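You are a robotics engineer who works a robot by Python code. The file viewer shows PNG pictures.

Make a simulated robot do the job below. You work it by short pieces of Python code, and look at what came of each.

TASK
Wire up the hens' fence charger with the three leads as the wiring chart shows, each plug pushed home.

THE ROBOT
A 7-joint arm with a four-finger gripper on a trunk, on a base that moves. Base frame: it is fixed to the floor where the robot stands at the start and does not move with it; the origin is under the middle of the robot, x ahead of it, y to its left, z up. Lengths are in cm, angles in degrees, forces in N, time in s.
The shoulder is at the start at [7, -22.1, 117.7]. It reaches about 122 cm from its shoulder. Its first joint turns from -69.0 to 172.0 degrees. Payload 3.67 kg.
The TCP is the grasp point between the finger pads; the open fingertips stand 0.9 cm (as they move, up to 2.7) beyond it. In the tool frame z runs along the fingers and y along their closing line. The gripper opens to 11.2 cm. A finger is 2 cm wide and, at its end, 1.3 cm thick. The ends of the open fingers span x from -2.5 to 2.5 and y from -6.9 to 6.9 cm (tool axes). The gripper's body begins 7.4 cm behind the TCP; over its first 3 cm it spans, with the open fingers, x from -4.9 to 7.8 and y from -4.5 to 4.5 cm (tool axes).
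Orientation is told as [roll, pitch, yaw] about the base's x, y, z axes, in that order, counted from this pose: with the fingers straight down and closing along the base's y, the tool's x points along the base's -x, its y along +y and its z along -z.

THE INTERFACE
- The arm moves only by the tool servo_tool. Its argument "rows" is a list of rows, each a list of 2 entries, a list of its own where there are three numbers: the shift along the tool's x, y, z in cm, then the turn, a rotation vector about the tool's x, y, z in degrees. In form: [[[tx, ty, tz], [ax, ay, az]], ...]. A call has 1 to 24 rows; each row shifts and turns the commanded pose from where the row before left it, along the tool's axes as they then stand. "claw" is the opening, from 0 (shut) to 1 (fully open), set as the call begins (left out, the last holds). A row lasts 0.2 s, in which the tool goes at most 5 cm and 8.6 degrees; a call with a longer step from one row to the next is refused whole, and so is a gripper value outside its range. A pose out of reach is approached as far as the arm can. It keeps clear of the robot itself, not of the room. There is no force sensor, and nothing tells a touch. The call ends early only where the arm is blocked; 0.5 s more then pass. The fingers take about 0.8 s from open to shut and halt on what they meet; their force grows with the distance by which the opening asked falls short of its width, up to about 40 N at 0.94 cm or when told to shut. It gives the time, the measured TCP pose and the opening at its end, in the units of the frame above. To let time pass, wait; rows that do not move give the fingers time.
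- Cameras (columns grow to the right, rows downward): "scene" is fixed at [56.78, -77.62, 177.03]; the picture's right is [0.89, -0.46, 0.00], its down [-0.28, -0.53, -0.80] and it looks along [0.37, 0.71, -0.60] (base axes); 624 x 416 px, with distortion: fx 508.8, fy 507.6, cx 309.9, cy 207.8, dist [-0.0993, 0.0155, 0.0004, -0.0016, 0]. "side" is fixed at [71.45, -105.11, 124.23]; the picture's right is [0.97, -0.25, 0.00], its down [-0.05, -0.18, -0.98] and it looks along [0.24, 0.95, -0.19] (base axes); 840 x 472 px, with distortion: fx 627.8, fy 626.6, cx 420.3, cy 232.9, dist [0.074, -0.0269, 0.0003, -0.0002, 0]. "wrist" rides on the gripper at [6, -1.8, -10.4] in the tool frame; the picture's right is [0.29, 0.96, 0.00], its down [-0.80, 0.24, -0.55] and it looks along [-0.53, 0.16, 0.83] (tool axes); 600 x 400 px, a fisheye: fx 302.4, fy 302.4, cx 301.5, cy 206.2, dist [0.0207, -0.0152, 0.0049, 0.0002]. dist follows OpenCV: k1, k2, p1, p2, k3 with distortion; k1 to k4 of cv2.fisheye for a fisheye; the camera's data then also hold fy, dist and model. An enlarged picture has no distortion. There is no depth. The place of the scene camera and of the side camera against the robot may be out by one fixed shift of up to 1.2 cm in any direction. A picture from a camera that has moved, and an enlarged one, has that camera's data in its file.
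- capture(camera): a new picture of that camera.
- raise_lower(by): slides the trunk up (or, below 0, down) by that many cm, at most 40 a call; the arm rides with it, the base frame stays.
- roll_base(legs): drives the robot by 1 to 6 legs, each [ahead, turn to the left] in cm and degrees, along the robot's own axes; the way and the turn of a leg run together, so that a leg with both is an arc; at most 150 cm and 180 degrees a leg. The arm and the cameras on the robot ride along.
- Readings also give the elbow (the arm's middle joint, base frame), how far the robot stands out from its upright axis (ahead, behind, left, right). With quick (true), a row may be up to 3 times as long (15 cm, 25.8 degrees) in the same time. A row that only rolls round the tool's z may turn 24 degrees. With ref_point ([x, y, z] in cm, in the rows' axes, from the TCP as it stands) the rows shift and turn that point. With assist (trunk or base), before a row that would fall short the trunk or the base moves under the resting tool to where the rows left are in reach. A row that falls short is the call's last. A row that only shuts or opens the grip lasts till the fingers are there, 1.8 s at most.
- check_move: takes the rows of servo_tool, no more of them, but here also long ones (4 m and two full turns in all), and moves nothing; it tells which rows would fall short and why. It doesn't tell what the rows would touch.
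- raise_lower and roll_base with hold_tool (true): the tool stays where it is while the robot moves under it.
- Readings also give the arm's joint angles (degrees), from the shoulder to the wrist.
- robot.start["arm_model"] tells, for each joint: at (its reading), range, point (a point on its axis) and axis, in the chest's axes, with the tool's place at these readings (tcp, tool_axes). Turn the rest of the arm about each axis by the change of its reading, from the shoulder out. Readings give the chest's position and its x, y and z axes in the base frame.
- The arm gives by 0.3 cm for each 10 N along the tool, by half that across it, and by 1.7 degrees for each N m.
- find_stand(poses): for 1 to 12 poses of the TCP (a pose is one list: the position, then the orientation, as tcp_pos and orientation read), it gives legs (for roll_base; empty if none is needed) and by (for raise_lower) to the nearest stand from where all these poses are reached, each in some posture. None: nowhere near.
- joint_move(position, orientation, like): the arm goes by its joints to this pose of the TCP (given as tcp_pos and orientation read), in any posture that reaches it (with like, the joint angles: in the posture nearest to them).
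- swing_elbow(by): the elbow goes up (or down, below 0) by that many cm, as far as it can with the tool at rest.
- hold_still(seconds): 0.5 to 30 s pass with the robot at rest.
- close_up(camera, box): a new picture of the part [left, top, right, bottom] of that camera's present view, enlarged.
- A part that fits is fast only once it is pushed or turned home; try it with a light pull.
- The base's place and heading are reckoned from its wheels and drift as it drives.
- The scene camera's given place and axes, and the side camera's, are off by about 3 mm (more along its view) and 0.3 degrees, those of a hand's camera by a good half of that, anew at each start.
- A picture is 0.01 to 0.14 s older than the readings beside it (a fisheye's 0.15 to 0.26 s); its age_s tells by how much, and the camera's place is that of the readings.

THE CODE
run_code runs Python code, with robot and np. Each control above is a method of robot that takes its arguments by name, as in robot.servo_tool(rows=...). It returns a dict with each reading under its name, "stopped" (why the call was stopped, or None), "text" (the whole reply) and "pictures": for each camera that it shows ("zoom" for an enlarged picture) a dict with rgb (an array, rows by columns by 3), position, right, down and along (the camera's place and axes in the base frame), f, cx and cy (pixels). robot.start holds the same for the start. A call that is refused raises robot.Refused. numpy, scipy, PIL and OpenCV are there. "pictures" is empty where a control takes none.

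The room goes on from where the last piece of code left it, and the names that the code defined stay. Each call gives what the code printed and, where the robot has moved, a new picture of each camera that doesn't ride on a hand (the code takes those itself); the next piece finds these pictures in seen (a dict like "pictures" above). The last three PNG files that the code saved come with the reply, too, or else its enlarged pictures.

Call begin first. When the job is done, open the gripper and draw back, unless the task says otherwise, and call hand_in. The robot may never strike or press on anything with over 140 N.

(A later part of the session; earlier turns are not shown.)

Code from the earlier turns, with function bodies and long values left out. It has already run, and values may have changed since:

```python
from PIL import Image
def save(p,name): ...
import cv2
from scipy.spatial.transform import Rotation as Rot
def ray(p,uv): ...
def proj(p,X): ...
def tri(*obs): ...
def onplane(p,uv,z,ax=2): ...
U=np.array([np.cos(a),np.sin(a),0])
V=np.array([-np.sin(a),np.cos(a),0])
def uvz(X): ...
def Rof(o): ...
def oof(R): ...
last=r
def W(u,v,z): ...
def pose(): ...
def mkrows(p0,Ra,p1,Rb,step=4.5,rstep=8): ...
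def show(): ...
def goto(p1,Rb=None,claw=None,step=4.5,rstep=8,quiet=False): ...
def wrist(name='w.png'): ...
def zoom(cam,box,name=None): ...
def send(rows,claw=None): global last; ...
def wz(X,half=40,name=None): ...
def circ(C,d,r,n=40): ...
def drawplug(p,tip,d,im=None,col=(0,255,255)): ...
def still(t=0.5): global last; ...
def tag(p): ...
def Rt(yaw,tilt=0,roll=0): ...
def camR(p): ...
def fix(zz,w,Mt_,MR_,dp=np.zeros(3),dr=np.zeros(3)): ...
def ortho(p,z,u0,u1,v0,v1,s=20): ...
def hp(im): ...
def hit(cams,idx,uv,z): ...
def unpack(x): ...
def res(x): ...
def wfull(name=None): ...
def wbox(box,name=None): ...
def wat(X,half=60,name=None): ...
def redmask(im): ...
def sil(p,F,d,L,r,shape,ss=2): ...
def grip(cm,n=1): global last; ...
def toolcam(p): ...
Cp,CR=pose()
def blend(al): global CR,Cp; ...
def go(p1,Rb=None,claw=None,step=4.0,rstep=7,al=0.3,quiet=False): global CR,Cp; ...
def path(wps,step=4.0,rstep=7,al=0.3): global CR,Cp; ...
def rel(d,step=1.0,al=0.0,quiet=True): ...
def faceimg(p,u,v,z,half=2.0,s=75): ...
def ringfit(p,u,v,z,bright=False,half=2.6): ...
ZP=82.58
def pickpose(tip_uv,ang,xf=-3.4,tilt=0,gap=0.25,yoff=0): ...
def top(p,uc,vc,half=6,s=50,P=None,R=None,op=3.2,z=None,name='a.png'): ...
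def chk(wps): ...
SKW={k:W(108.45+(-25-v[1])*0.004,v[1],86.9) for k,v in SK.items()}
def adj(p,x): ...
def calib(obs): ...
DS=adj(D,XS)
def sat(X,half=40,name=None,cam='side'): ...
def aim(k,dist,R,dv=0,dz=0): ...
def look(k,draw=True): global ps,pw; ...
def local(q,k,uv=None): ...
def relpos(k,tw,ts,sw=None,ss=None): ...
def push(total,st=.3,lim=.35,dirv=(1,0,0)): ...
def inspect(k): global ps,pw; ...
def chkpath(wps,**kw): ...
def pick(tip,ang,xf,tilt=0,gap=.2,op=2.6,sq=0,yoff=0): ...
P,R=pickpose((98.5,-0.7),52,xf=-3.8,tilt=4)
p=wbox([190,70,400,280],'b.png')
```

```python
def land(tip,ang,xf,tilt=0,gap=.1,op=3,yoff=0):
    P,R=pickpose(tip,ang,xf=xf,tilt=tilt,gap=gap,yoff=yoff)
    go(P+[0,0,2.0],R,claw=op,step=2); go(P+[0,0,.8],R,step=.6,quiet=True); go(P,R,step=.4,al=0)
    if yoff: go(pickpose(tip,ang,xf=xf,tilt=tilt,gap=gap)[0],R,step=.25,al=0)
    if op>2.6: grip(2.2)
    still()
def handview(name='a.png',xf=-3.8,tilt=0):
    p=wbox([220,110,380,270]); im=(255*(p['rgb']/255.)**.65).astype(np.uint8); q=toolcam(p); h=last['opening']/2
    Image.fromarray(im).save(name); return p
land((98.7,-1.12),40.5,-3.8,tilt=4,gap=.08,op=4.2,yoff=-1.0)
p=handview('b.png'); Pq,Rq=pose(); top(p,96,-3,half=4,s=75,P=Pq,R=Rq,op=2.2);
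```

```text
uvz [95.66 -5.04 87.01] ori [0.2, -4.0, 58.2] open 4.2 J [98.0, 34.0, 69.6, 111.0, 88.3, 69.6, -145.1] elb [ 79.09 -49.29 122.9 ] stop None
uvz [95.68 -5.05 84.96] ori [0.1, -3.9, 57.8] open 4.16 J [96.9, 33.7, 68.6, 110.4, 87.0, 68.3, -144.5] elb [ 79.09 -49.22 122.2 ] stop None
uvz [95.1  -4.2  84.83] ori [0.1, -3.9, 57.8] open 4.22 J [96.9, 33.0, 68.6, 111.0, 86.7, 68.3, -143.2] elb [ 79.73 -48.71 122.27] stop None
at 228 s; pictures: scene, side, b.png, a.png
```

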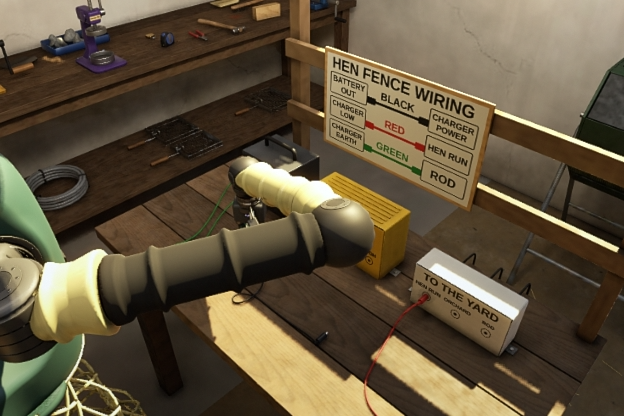

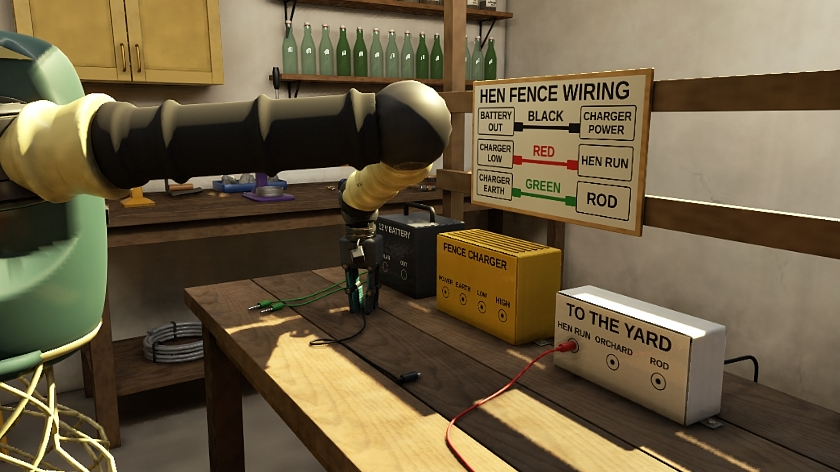

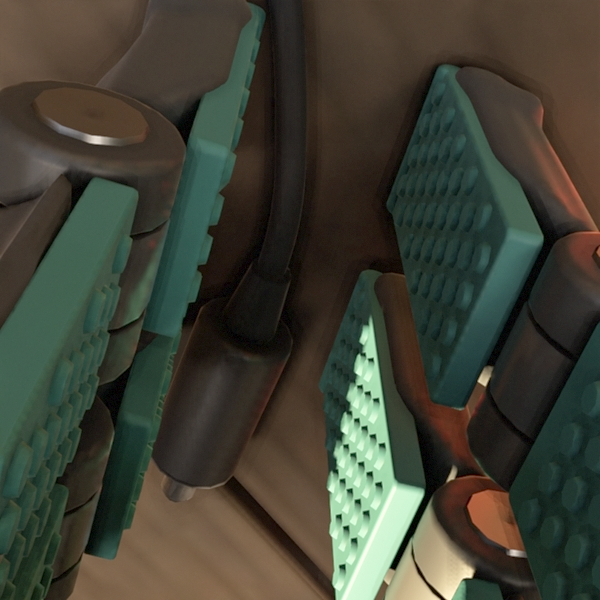

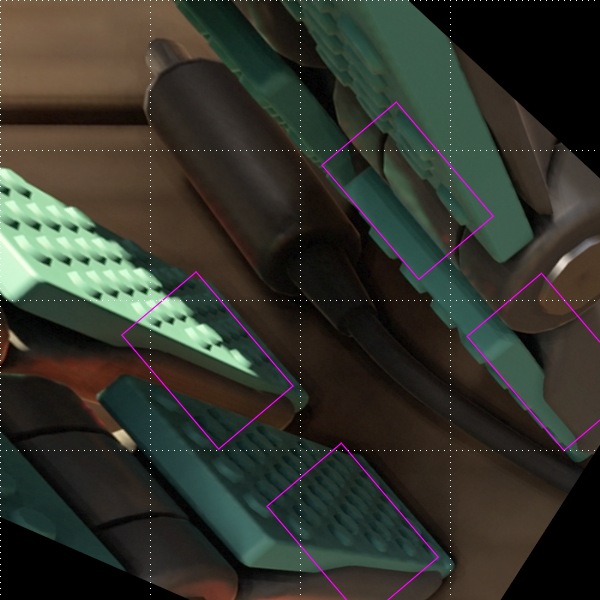

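```python
P,R=pickpose((99.44,-1.07),37,xf=-3.75,tilt=4,gap=.08)
go(P,R,step=.2,al=0); grip(1.8); still()
p=handview('b.png'); Pq,Rq=pose(); top(p,96,-3,half=4,s=75,P=Pq,R=Rq,op=1.8);
```

```text
uvz [95.6  -3.93 84.88] ori [-0.2, -3.7, 54.4] open 2.2 J [97.0, 32.3, 68.5, 110.2, 86.8, 68.6, -139.9] elb [ 79.71 -47.8  122.49] stop None
at 231 s; pictures: scene, side, b.png, a.png
```

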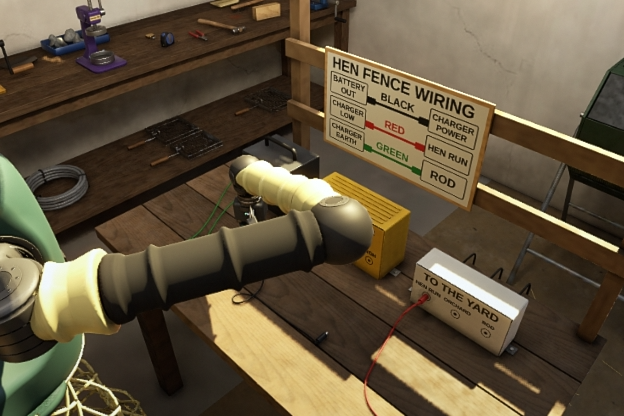

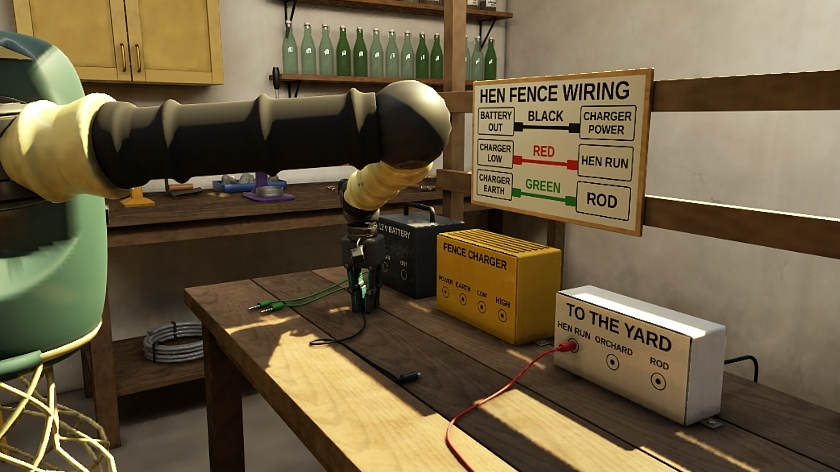

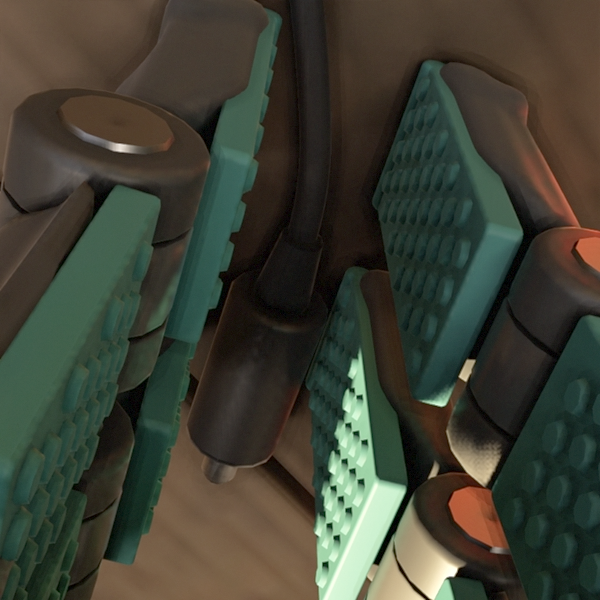

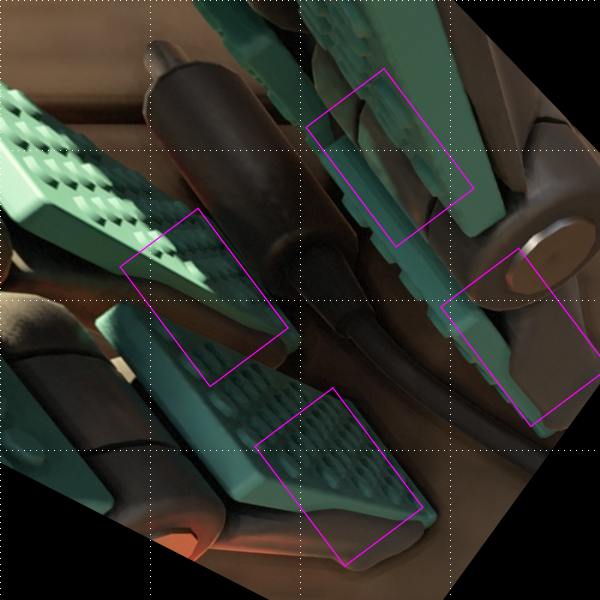

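```python
go(Cp+CR@np.array([.15,0,0]),CR,al=0); grip(0,2); still(); show()
rel((0,0,5),step=1)
t_=np.radians(4); dT=np.array([-np.cos(t_),0,np.sin(t_)]); tipT=np.array([-4.65,0,2.68])
R7=Rt(17.5,6)
chkpath([(aim('out',3,R7),R7)],step=2); still(); look('out')
```

```text
uvz [95.49 -4.19 84.91] ori [-0.1, -3.8, 54.4] open 1.79 J [97.0, 32.5, 68.5, 110.4, 86.7, 68.5, -139.9] elb [ 79.69 -48.42 122.46] stop None
uvz [95.51 -4.23 84.89] ori [-0.1, -3.8, 54.4] open 1.43 J [97.0, 32.6, 68.5, 110.4, 86.8, 68.5, -139.9] elb [ 79.51 -48.08 122.33] stop None
every row is in reach
uvz [100.41   1.39  89.06] ori [-0.1, -6.4, 17.5] open 1.43 J [99.4, 25.1, 70.9, 103.1, 88.6, 72.1, -103.0] elb [ 82.61 -41.99 124.47] stop None
at 236 s; pictures: scene, side, a.png, b.png
```

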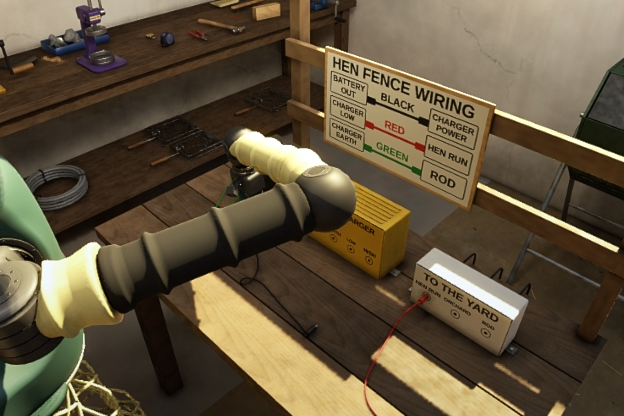

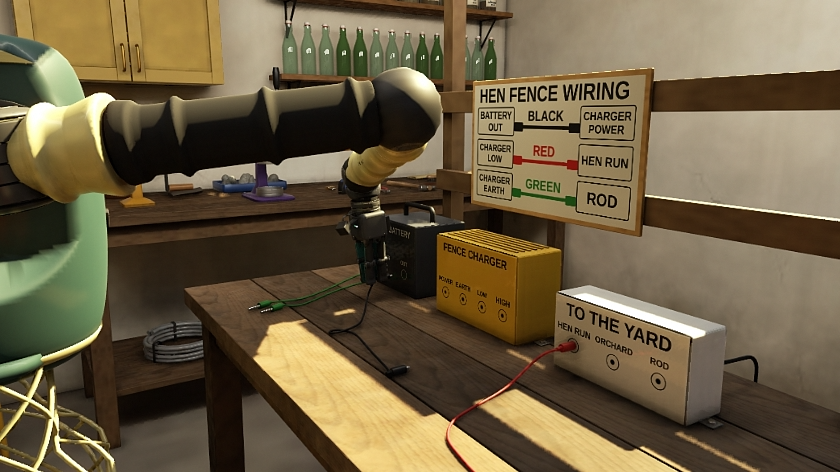

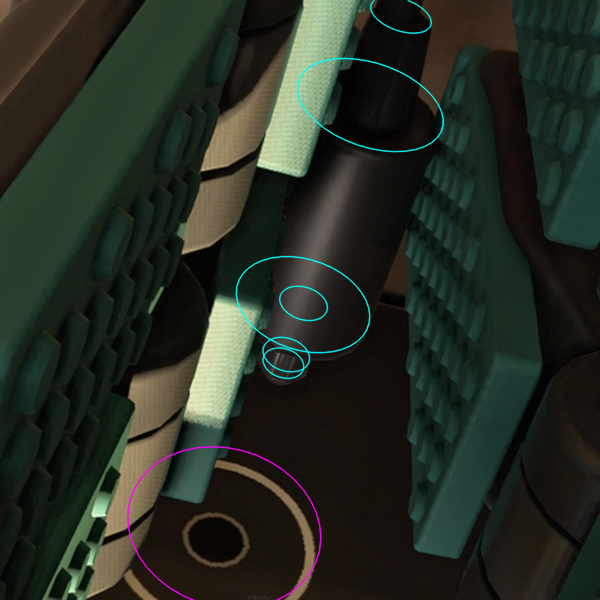

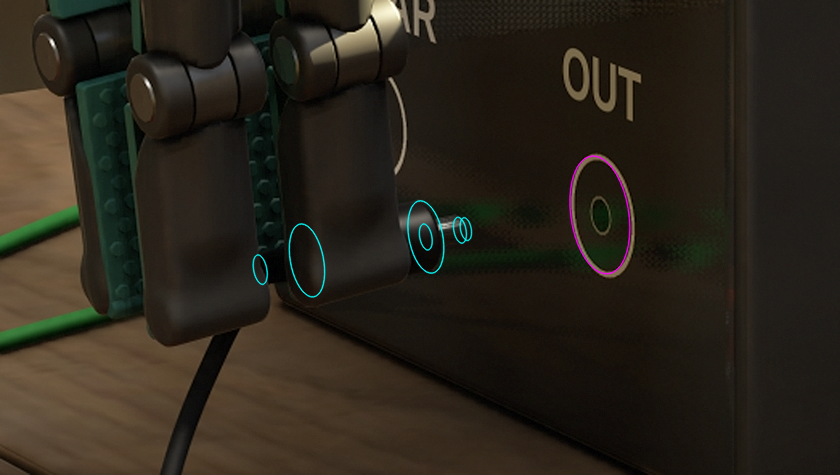

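```python
def look(k,draw=False,g=.6):
    global pw,ps
    p,R=pose()
    pw=wat(p+R@(tipT-dT*.3),45); ps=sat(p+R@(tipT-dT*.3),25)
    for q,n in ((pw,'a.png'),(ps,'b.png')):
        im=(255*(q['rgb']/255.)**g).astype(np.uint8)
        if draw: im=drawplug(q,p+R@tipT,R@dT,im)
        Image.fromarray(im).save(n)
def clearview():
    p,R=pose(); q=sat(p+R@np.array([-4,0,-4]),75); im=(255*(q['rgb']/255.)**.6).astype(np.uint8)
    pts=[p+R@np.array([-4.9,y,z]) for y,z in ((-2,-8.7),(-2,-12.4),(2,-12.4),(2,-8.7))]
    cv2.polylines(im,[np.round(proj(q,pts)*16).astype(np.int32)],True,(0,255,255),1,cv2.LINE_AA,4); Image.fromarray(im).save('c.png')
go(aim('out',.9,R7),R7,step=.7); still(); look('out'); clearview()
```

```text
uvz [102.58   1.62  89.05] ori [-0.2, -6.0, 17.7] open 1.43 J [99.2, 24.2, 71.1, 99.8, 89.7, 72.2, -105.7] elb [ 82.56 -41.29 124.32] stop None
at 238 s; pictures: scene, side, a.png, b.png, c.png
```

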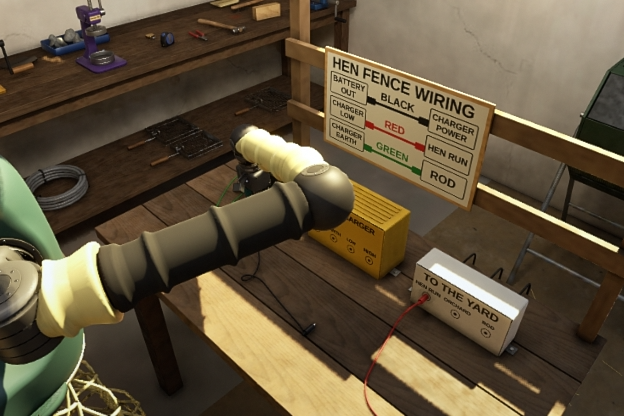

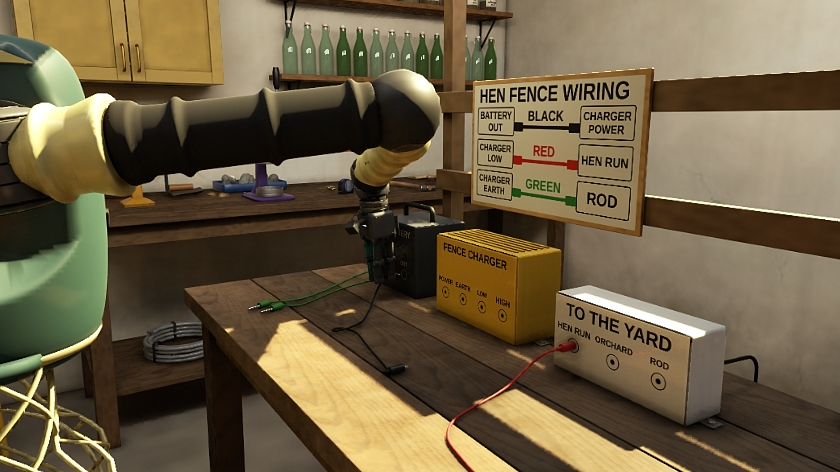

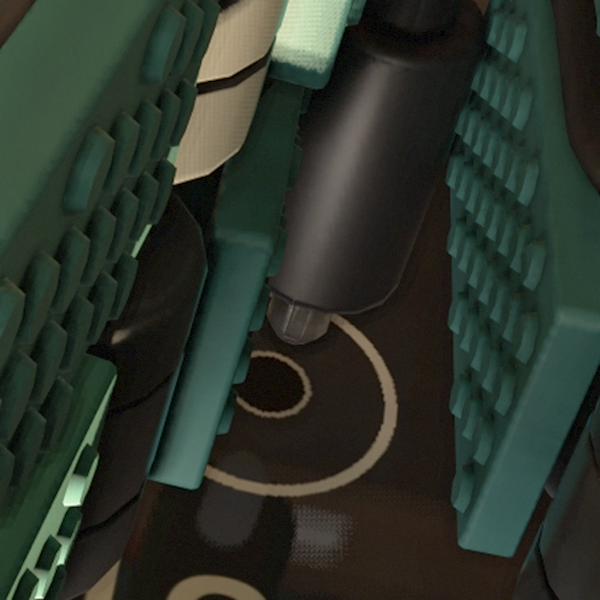

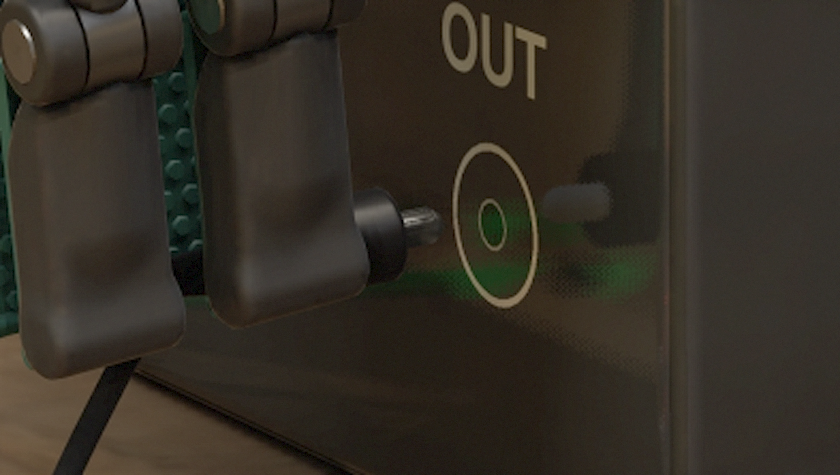

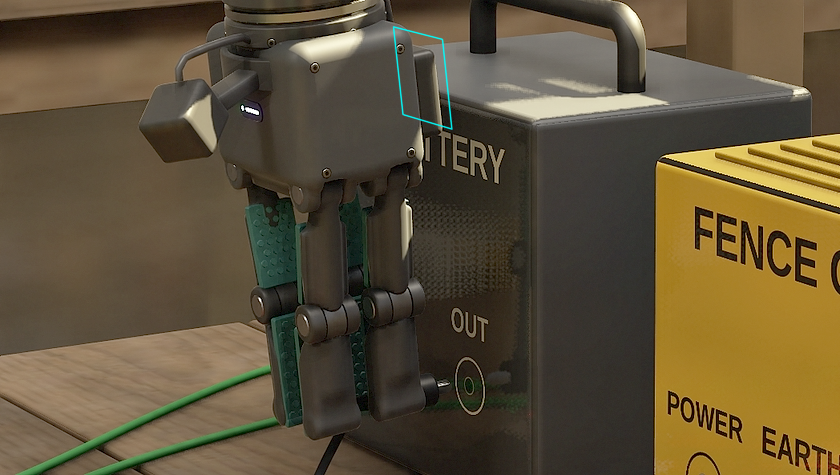

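```python
d=relpos('out',(294,334),(439,225),(273,384),(493,225))
p,R=pose(); a_=local(pw,'out',(273,384)); X=SKW['out']+W(*d)-(a_['position']-pw['position']); print(R.T@(X-p))
print(proj(ps,[SKW['out'],SKW['out']-U,SKW['out']+[0,0,1],SKW['out']+V]))
```

```text
tip-socket [-0.87  0.01  0.14] [0.03, 0.03]
[-4.63 -0.01  2.48]
[[489.7  223.6 ]
 [430.26 232.74]
 [489.35 156.94]
 [455.2  209.05]]
at 238 s; pictures: none, as the robot has not moved
```

```python
tipT=np.array([-4.65,0,2.52])
def tipmove(d,Rn=None,step=.4):
    if Rn is None: Rn=CR
    X=Cp+CR@tipT+W(*d); go(X-Rn@tipT,Rn,step=step,rstep=2,al=0)
dR=Rot.from_rotvec(-V*1.5,degrees=True).as_matrix()
tipmove((.6,-.01,-.14),dR@CR); still(); look('out')
```

```text
uvz [103.01   1.42  88.84] ori [-0.2, -7.3, 17.6] open 1.43 J [99.1, 24.1, 70.7, 99.5, 88.5, 71.5, -105.5] elb [ 82.93 -41.04 124.4 ] stop None
at 239 s; pictures: scene, side, a.png, b.png
```

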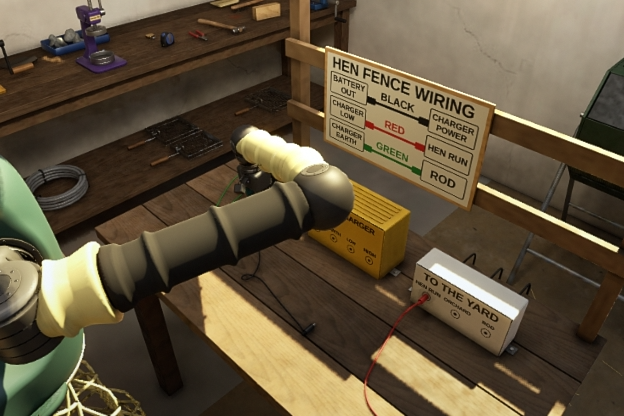

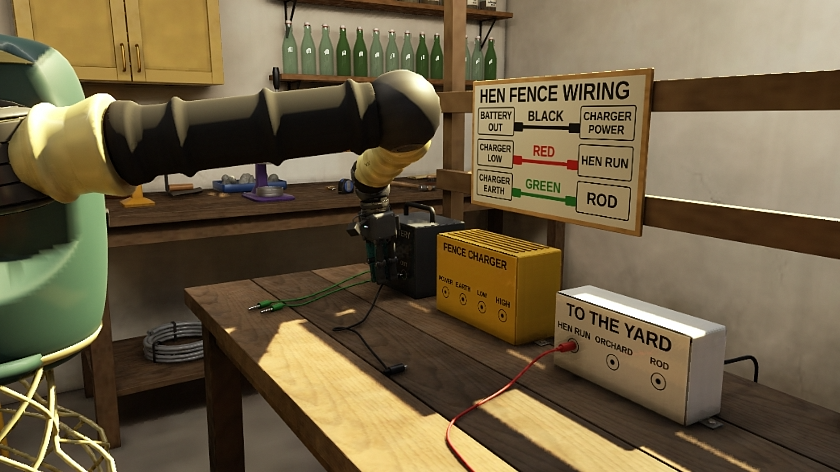

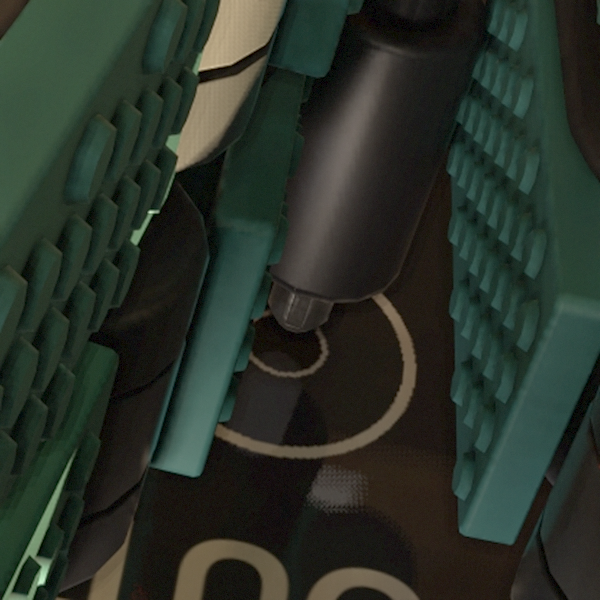

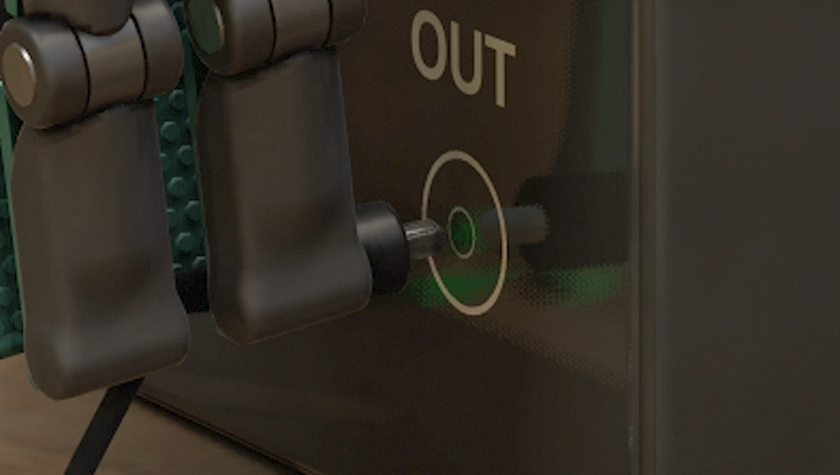

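```python
d=relpos('out',(296,322),(441,237),(289,344),(462,233))
rel((0,-d[1],-d[2]))
push(1.8,st=.2,lim=.6); still(); show(); look('out'); clearview()
```

```text
tip-socket [-0.34 -0.01  0.01] [0.03, 0.03]
[103.3    1.56  88.8 ] lag [-0.04 -0.06  0.06] [-0.2, -7.3, 17.6] 1.43
[103.5    1.56  88.8 ] lag [-0.06 -0.11 -0.01] [-0.2, -7.3, 17.6] 1.43
[103.7    1.56  88.8 ] lag [-0.05 -0.2   0.03] [-0.2, -7.2, 17.6] 1.43
[103.9    1.56  88.8 ] lag [ 0.05 -0.21 -0.01] [-0.3, -7.0, 17.6] 1.43
[104.1    1.56  88.8 ] lag [ 0.11 -0.01  0.01] [-0.2, -7.3, 17.6] 1.43
[104.3    1.56  88.8 ] lag [ 0.34 -0.12 -0.02] [-0.2, -7.1, 17.5] 1.43
[104.5    1.56  88.8 ] lag [ 0.26 -0.13  0.06] [-0.1, -7.1, 17.5] 1.43
[104.7    1.56  88.8 ] lag [ 0.19 -0.09 -0.02] [-0.2, -7.0, 17.6] 1.43
[104.9    1.56  88.8 ] lag [ 0.38 -0.1  -0.03] [-0.3, -6.8, 17.4] 1.43
uvz [104.41   1.53  88.9 ] ori [-0.3, -6.8, 17.4] open 1.43 J [98.9, 23.5, 70.8, 97.1, 89.6, 71.7, -107.3] elb [ 83.07 -40.49 123.91] stop None
at 244 s; pictures: scene, side, a.png, b.png, c.png
```

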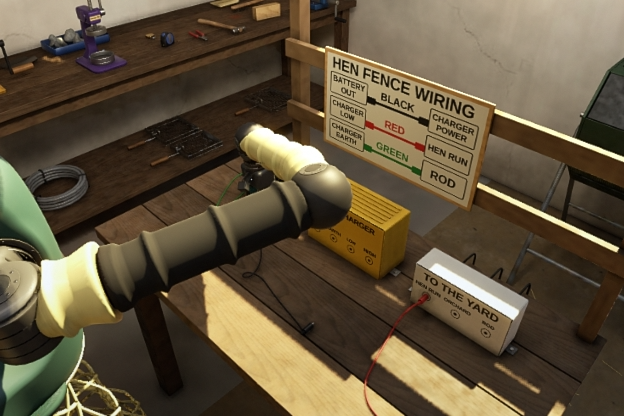

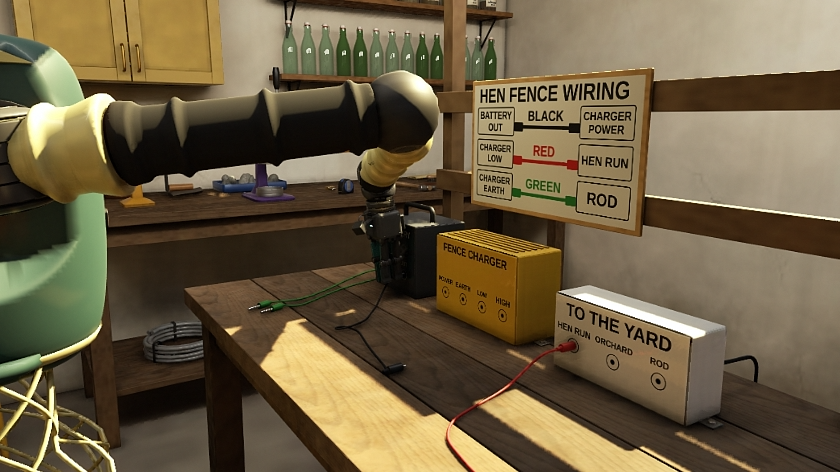

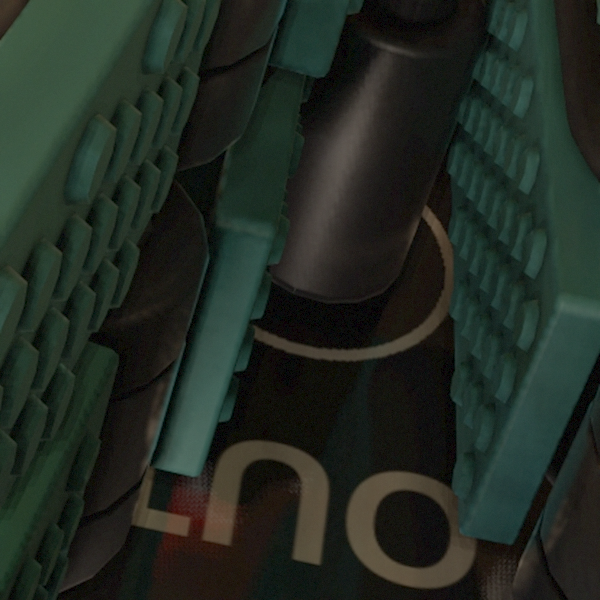

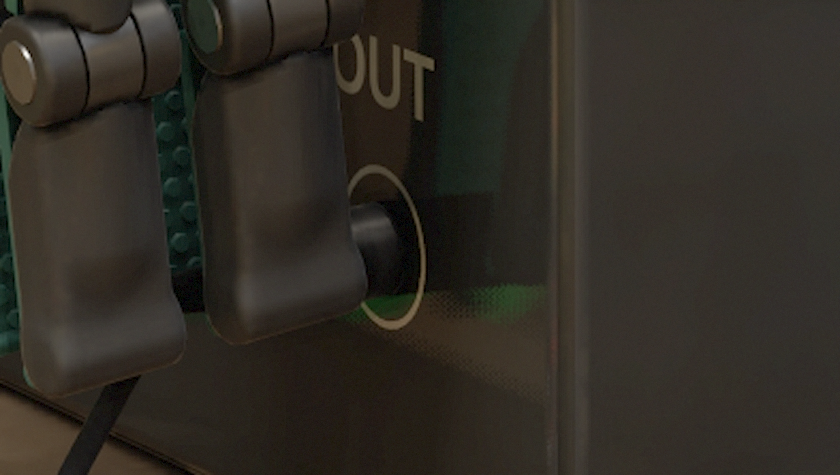

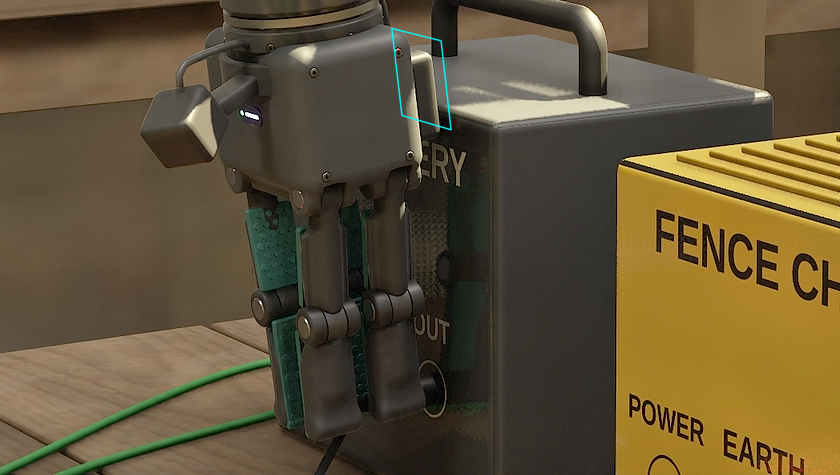

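```python
push(.4,st=.2,lim=.5); still(); show()
def letgo(back):
    rel((-back,0,0),step=.3); still(); show(); grip(3.0); still()
    rel((-1,0,4),step=1); rel((-4,0,2),step=2); grip(8); still(); show()
letgo(.85)
inspect('out')
```

```text
[105.1    1.56  88.8 ] lag [ 0.18  0.01 -0.01] [-0.2, -6.5, 17.6] 1.43
[105.3    1.56  88.8 ] lag [ 0.42 -0.06  0.02] [-0.4, -6.3, 17.4] 1.43
uvz [104.39   1.59  88.88] ori [-0.4, -6.2, 17.4] open 1.43 J [98.8, 23.3, 70.9, 96.6, 90.3, 72.1, -108.0] elb [ 83.23 -40.27 124.19] stop None
uvz [104.34   1.47  88.75] ori [-0.1, -7.1, 17.6] open 1.43 J [97.9, 23.8, 71.5, 97.4, 88.4, 72.0, -107.2] elb [ 83.04 -40.91 123.4 ] stop None
uvz [99.43  1.56 94.73] ori [0.0, -7.5, 17.6] open 7.97 J [102.4, 26.2, 73.4, 105.5, 90.4, 74.9, -102.2] elb [ 81.6  -42.82 127.56] stop None
at 252 s; pictures: scene, side, a.png, b.png
```

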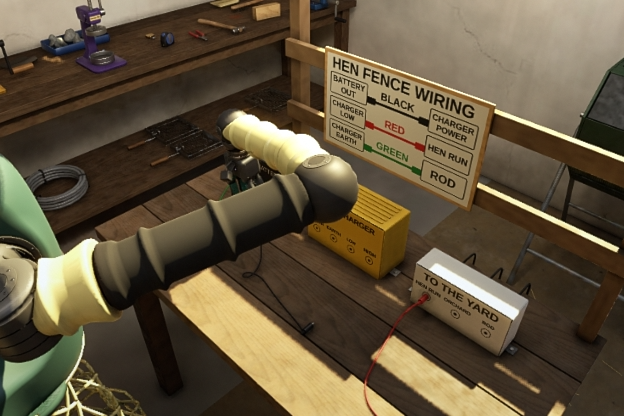

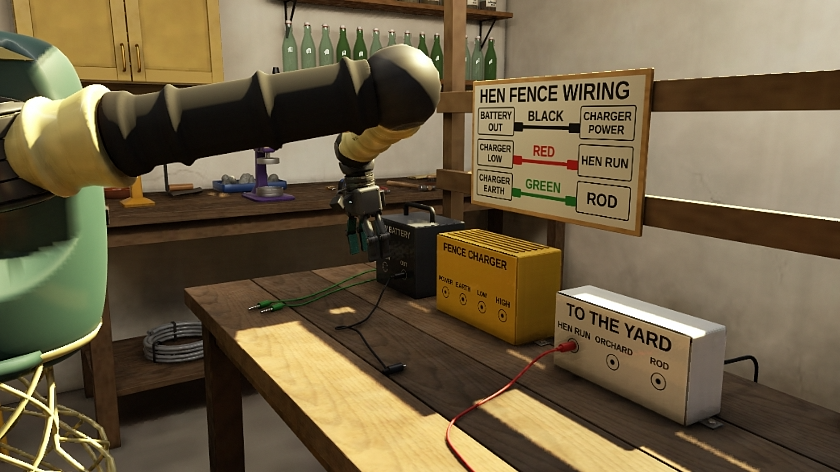

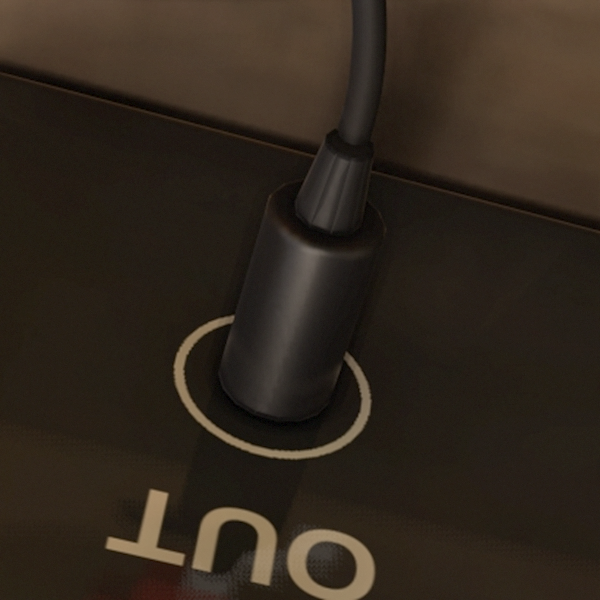

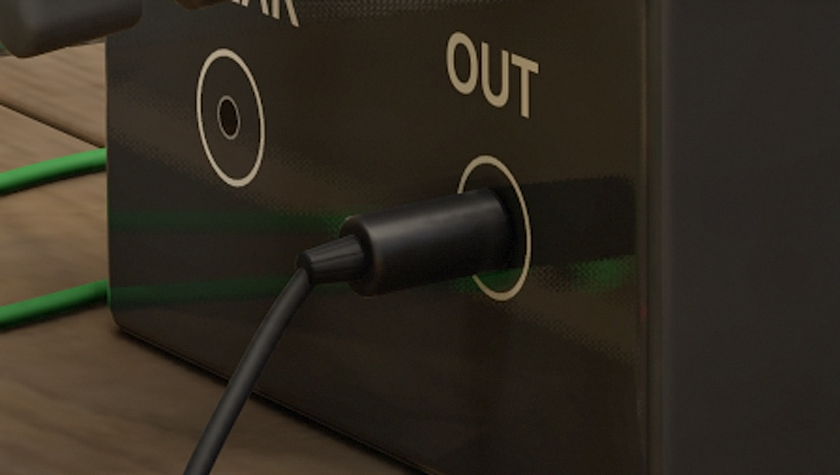

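```python
X=onplane(DS,(397,370),ZP); print(uvz(X))
chkpath([(W(92,-15,98),Rt(10)),(W(81,-36,90),Rt(-10))]); still()
p=wbox([170,40,420,290],'b.png'); top(p,83,-37); wrist('w.png');
```

```text
[ 84.55 -36.96  82.58]
every row is in reach
uvz [ 80.89 -35.9   89.73] ori [-0.1, 0.3, -10.0] open 7.97 J [107.2, 75.0, 63.2, 130.6, 87.0, 79.5, -98.4] elb [ 50.35 -72.41 120.87] stop None
at 255 s; pictures: scene, side, b.png, a.png, w.png
```

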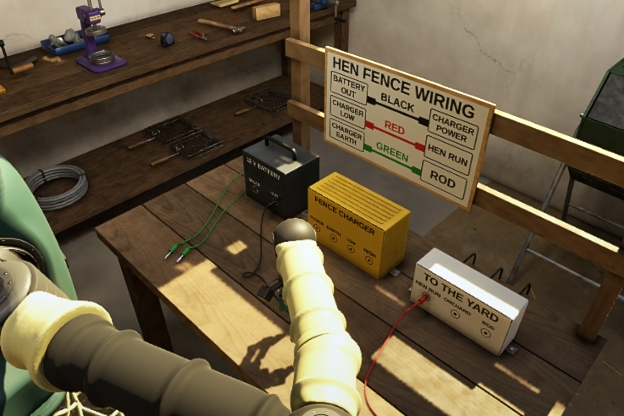

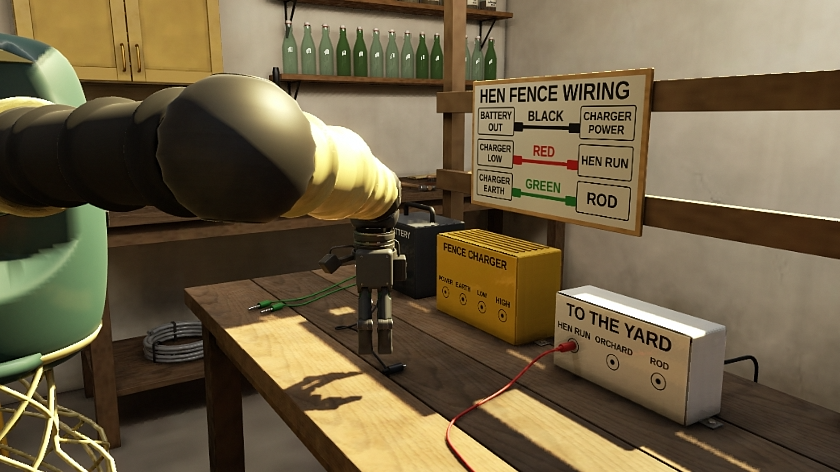

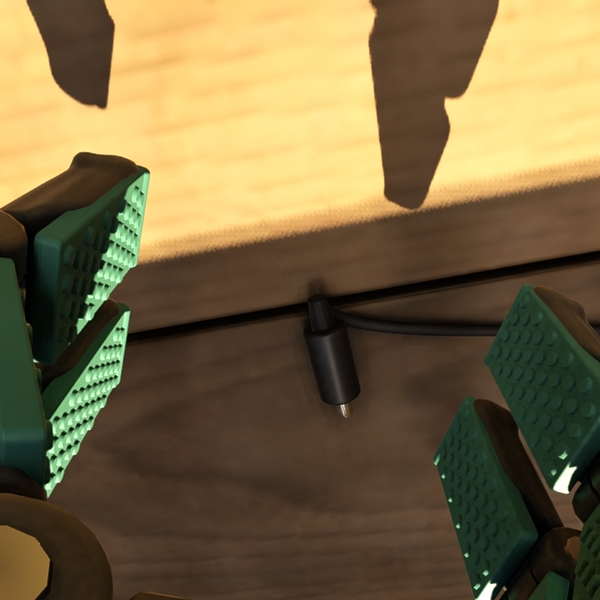

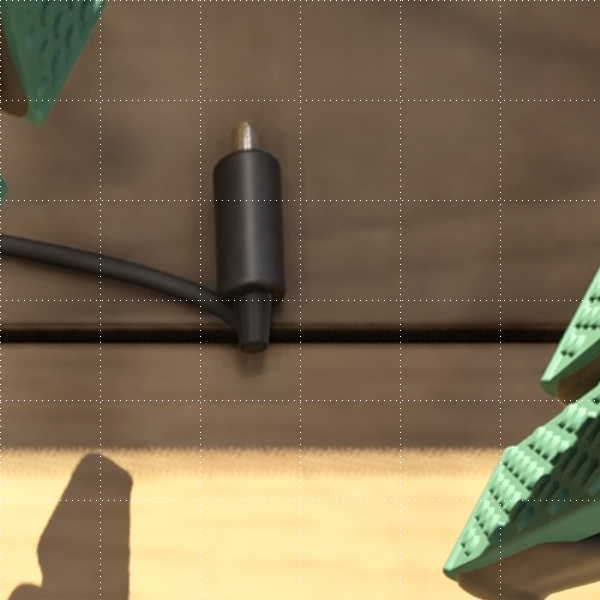

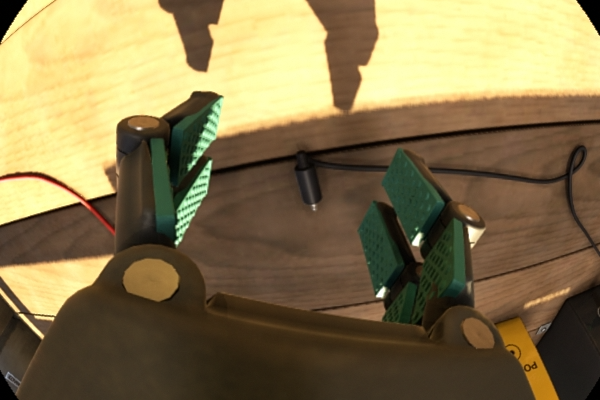

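```python
pick((86.56,-35.88),2.3,1.1,sq=.8,op=2.4)
rel((0,0,1.0))
wps=[]
for a_ in (-20,-42,-64,-86):
    e=np.array([82.3+(2-a_)/88*3,-36.0+(2-a_)/88*1.0]); tp=e+4.46*np.array([np.cos(np.radians(a_)),np.sin(np.radians(a_))])
    P,R=pickpose(tp,a_,xf=1.1,gap=.2); wps.append((P+[0,0,1],R))
chkpath(wps,step=1,rstep=7); go(P,R,step=.5,al=0)
grip(2.6); still(); rel((0,0,4),step=1); grip(6)
P,R=pickpose(tp,-86,xf=-3.8,tilt=4)
go(P+[0,0,4],R); still(); print(tp)
p=wbox([190,70,400,280],'b.png'); top(p,85,-36,P=P,R=R,op=2.6);
```

```text
uvz [ 87.02 -35.95  87.46] ori [-0.2, 0.0, 19.8] open 2.45 J [105.6, 68.9, 61.5, 122.7, 87.1, 75.5, -130.3] elb [ 55.17 -69.99 121.93] stop None
uvz [ 86.79 -35.91  85.01] ori [-0.2, -0.1, 19.6] open 2.45 J [104.0, 68.4, 60.2, 122.3, 85.1, 73.2, -129.6] elb [ 55.8  -69.68 121.2 ] stop None
uvz [ 86.72 -35.86  84.9 ] ori [-0.1, 0.0, 19.6] open 1.39 J [104.0, 68.4, 60.2, 122.2, 85.2, 73.2, -129.7] elb [ 55.62 -69.92 121.33] stop None
every row is in reach
uvz [ 85.66 -39.63  85.94] ori [-0.1, 0.1, -68.5] open 1.39 J [102.2, 73.6, 63.1, 122.3, 84.7, 75.4, -46.1] elb [ 51.66 -71.4  120.21] stop None
uvz [ 85.51 -39.6   84.82] ori [-0.1, 0.1, -68.4] open 1.39 J [101.5, 73.3, 62.5, 122.1, 84.1, 74.4, -46.1] elb [ 51.98 -71.52 120.54] stop None
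uvz [ 85.1  -34.67  89.16] ori [0.1, -4.0, -68.6] open 5.94 J [106.6, 68.1, 62.8, 126.3, 85.4, 80.1, -37.3] elb [ 55.92 -70.   122.28] stop None
[ 85.61 -39.45]
at 269 s; pictures: scene, side, b.png, a.png
```

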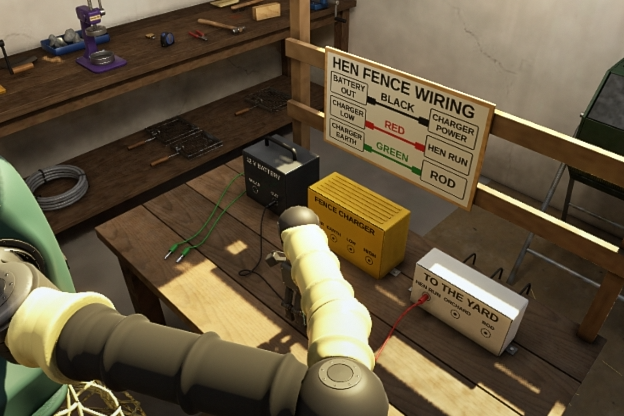

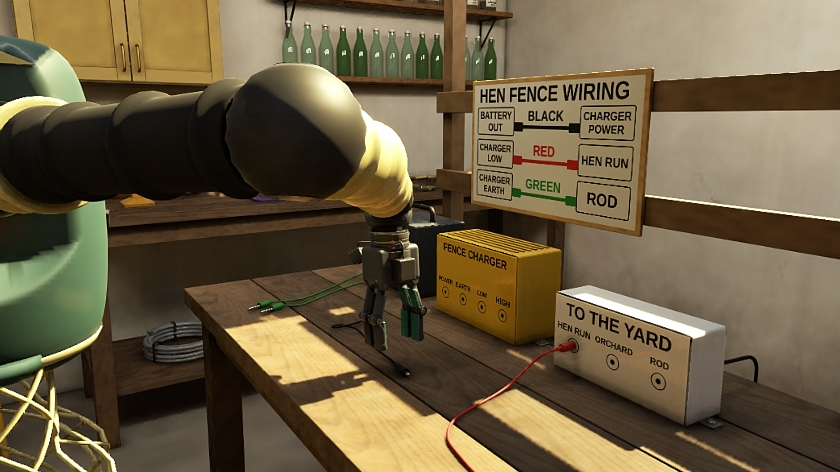

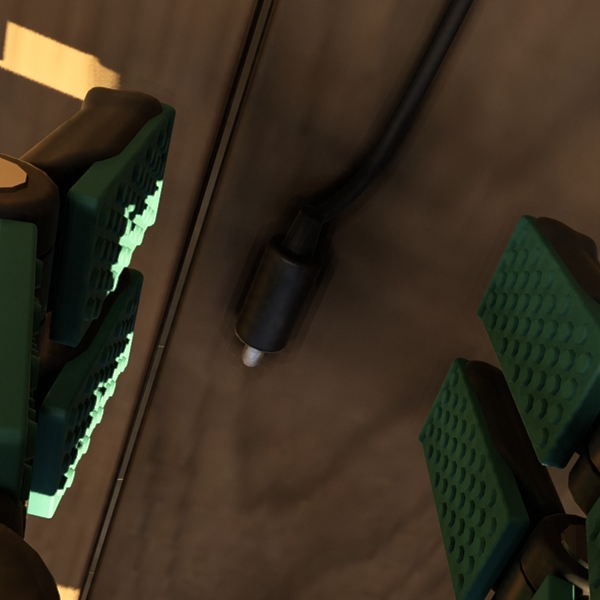

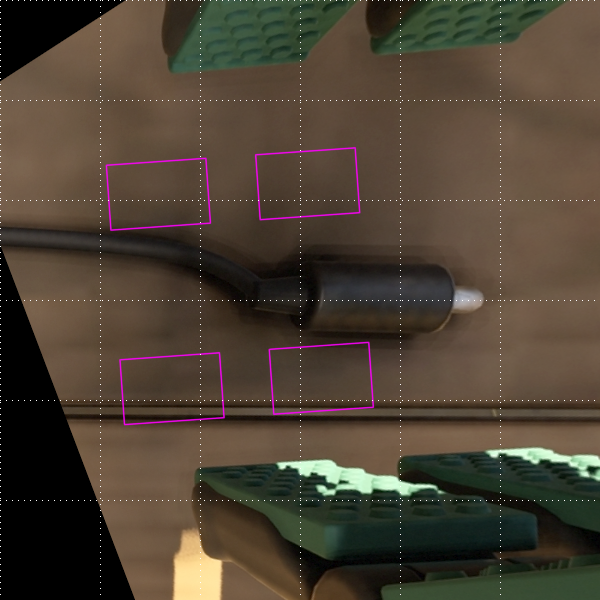

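```python
land((85.02,-39.66),-90.5,-3.8,tilt=4,gap=.08,op=3.8)
grip(1.8); still()
p=handview('b.png'); Pq,Rq=pose(); top(p,85,-36.5,half=4,s=75,P=Pq,R=Rq,op=1.8);
```

```text
uvz [ 85.05 -34.81  86.93] ori [-0.1, -4.0, -73.2] open 3.78 J [102.5, 68.0, 63.9, 125.6, 83.1, 78.9, -32.4] elb [ 56.46 -70.07 121.41] stop None
uvz [ 85.   -34.86  84.93] ori [0.0, -4.0, -73.2] open 3.78 J [101.2, 67.7, 62.8, 125.1, 81.5, 77.2, -32.2] elb [ 56.64 -69.73 120.99] stop None
at 275 s; pictures: scene, side, b.png, a.png
```

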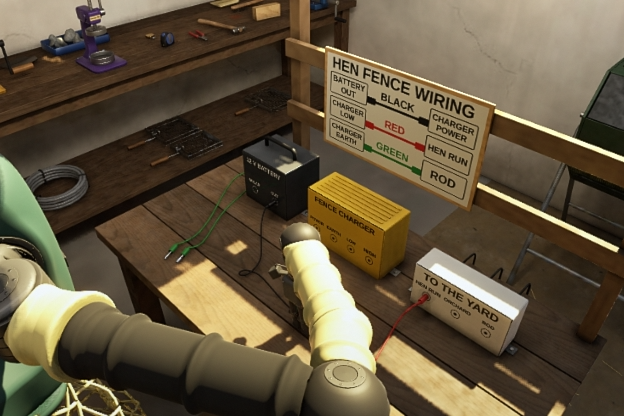

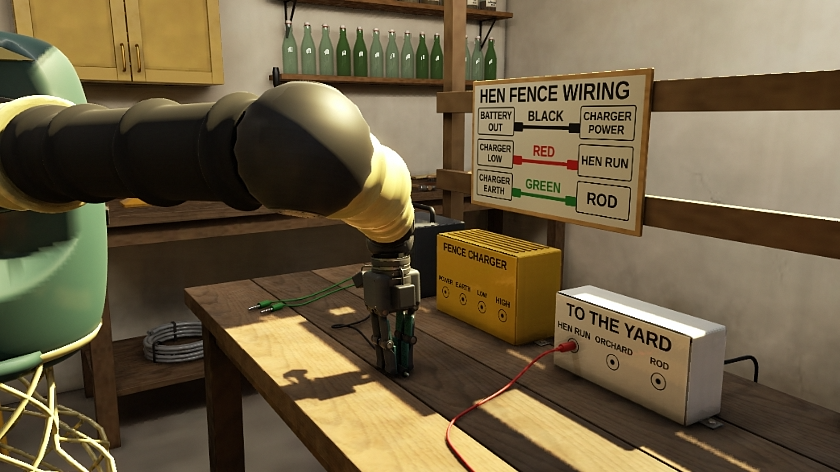

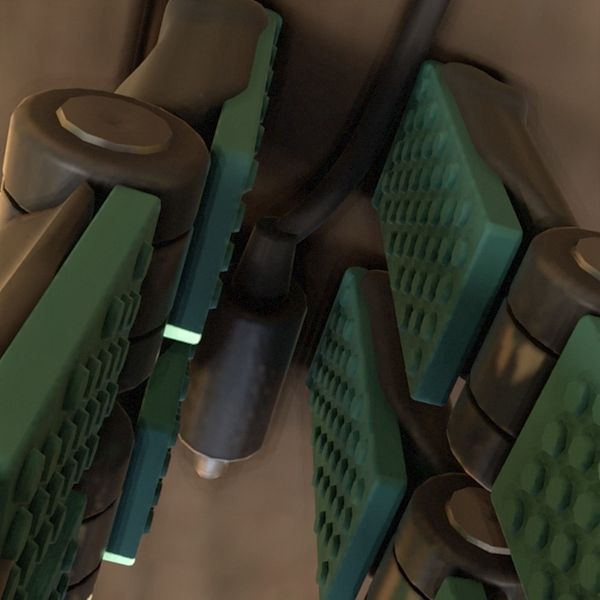

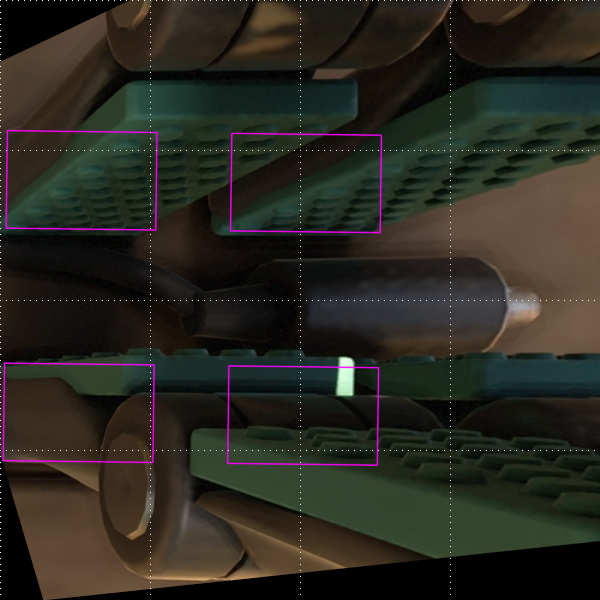

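```python
go(Cp+np.array([CR[0,0],CR[1,0],0])*.2,CR,al=0); grip(0,2); still(); show()
rel((0,0,5),step=1)
R7=Rt(17.5,7.3); tipT=np.array([-4.65,0,2.55])
chkpath([(W(92,-24,91),Rt(-15,6)),(aim('power',4,R7),R7)],step=2)
go(aim('power',.9,R7),R7,step=.7); still(); look('power')
```

```text
uvz [ 85.12 -34.74  84.89] ori [0.0, -4.0, -73.2] open 1.78 J [101.2, 67.5, 62.8, 125.1, 81.5, 77.1, -32.0] elb [ 56.78 -69.48 120.69] stop None
uvz [ 85.16 -34.7   84.92] ori [0.0, -3.7, -73.3] open 1.42 J [101.2, 67.5, 62.8, 125.1, 81.6, 77.1, -32.0] elb [ 56.92 -69.7  121.05] stop None
every row is in reach
uvz [ 99.28 -15.93  88.78] ori [0.0, -7.4, 17.4] open 1.42 J [100.8, 43.3, 68.2, 111.1, 85.2, 70.9, -112.4] elb [ 74.09 -56.15 123.83] stop None
uvz [102.73 -15.7   88.89] ori [0.1, -7.3, 17.3] open 1.42 J [100.5, 41.4, 68.4, 106.3, 86.7, 70.5, -115.5] elb [ 74.93 -54.78 123.9 ] stop None
at 283 s; pictures: scene, side, a.png, b.png
```

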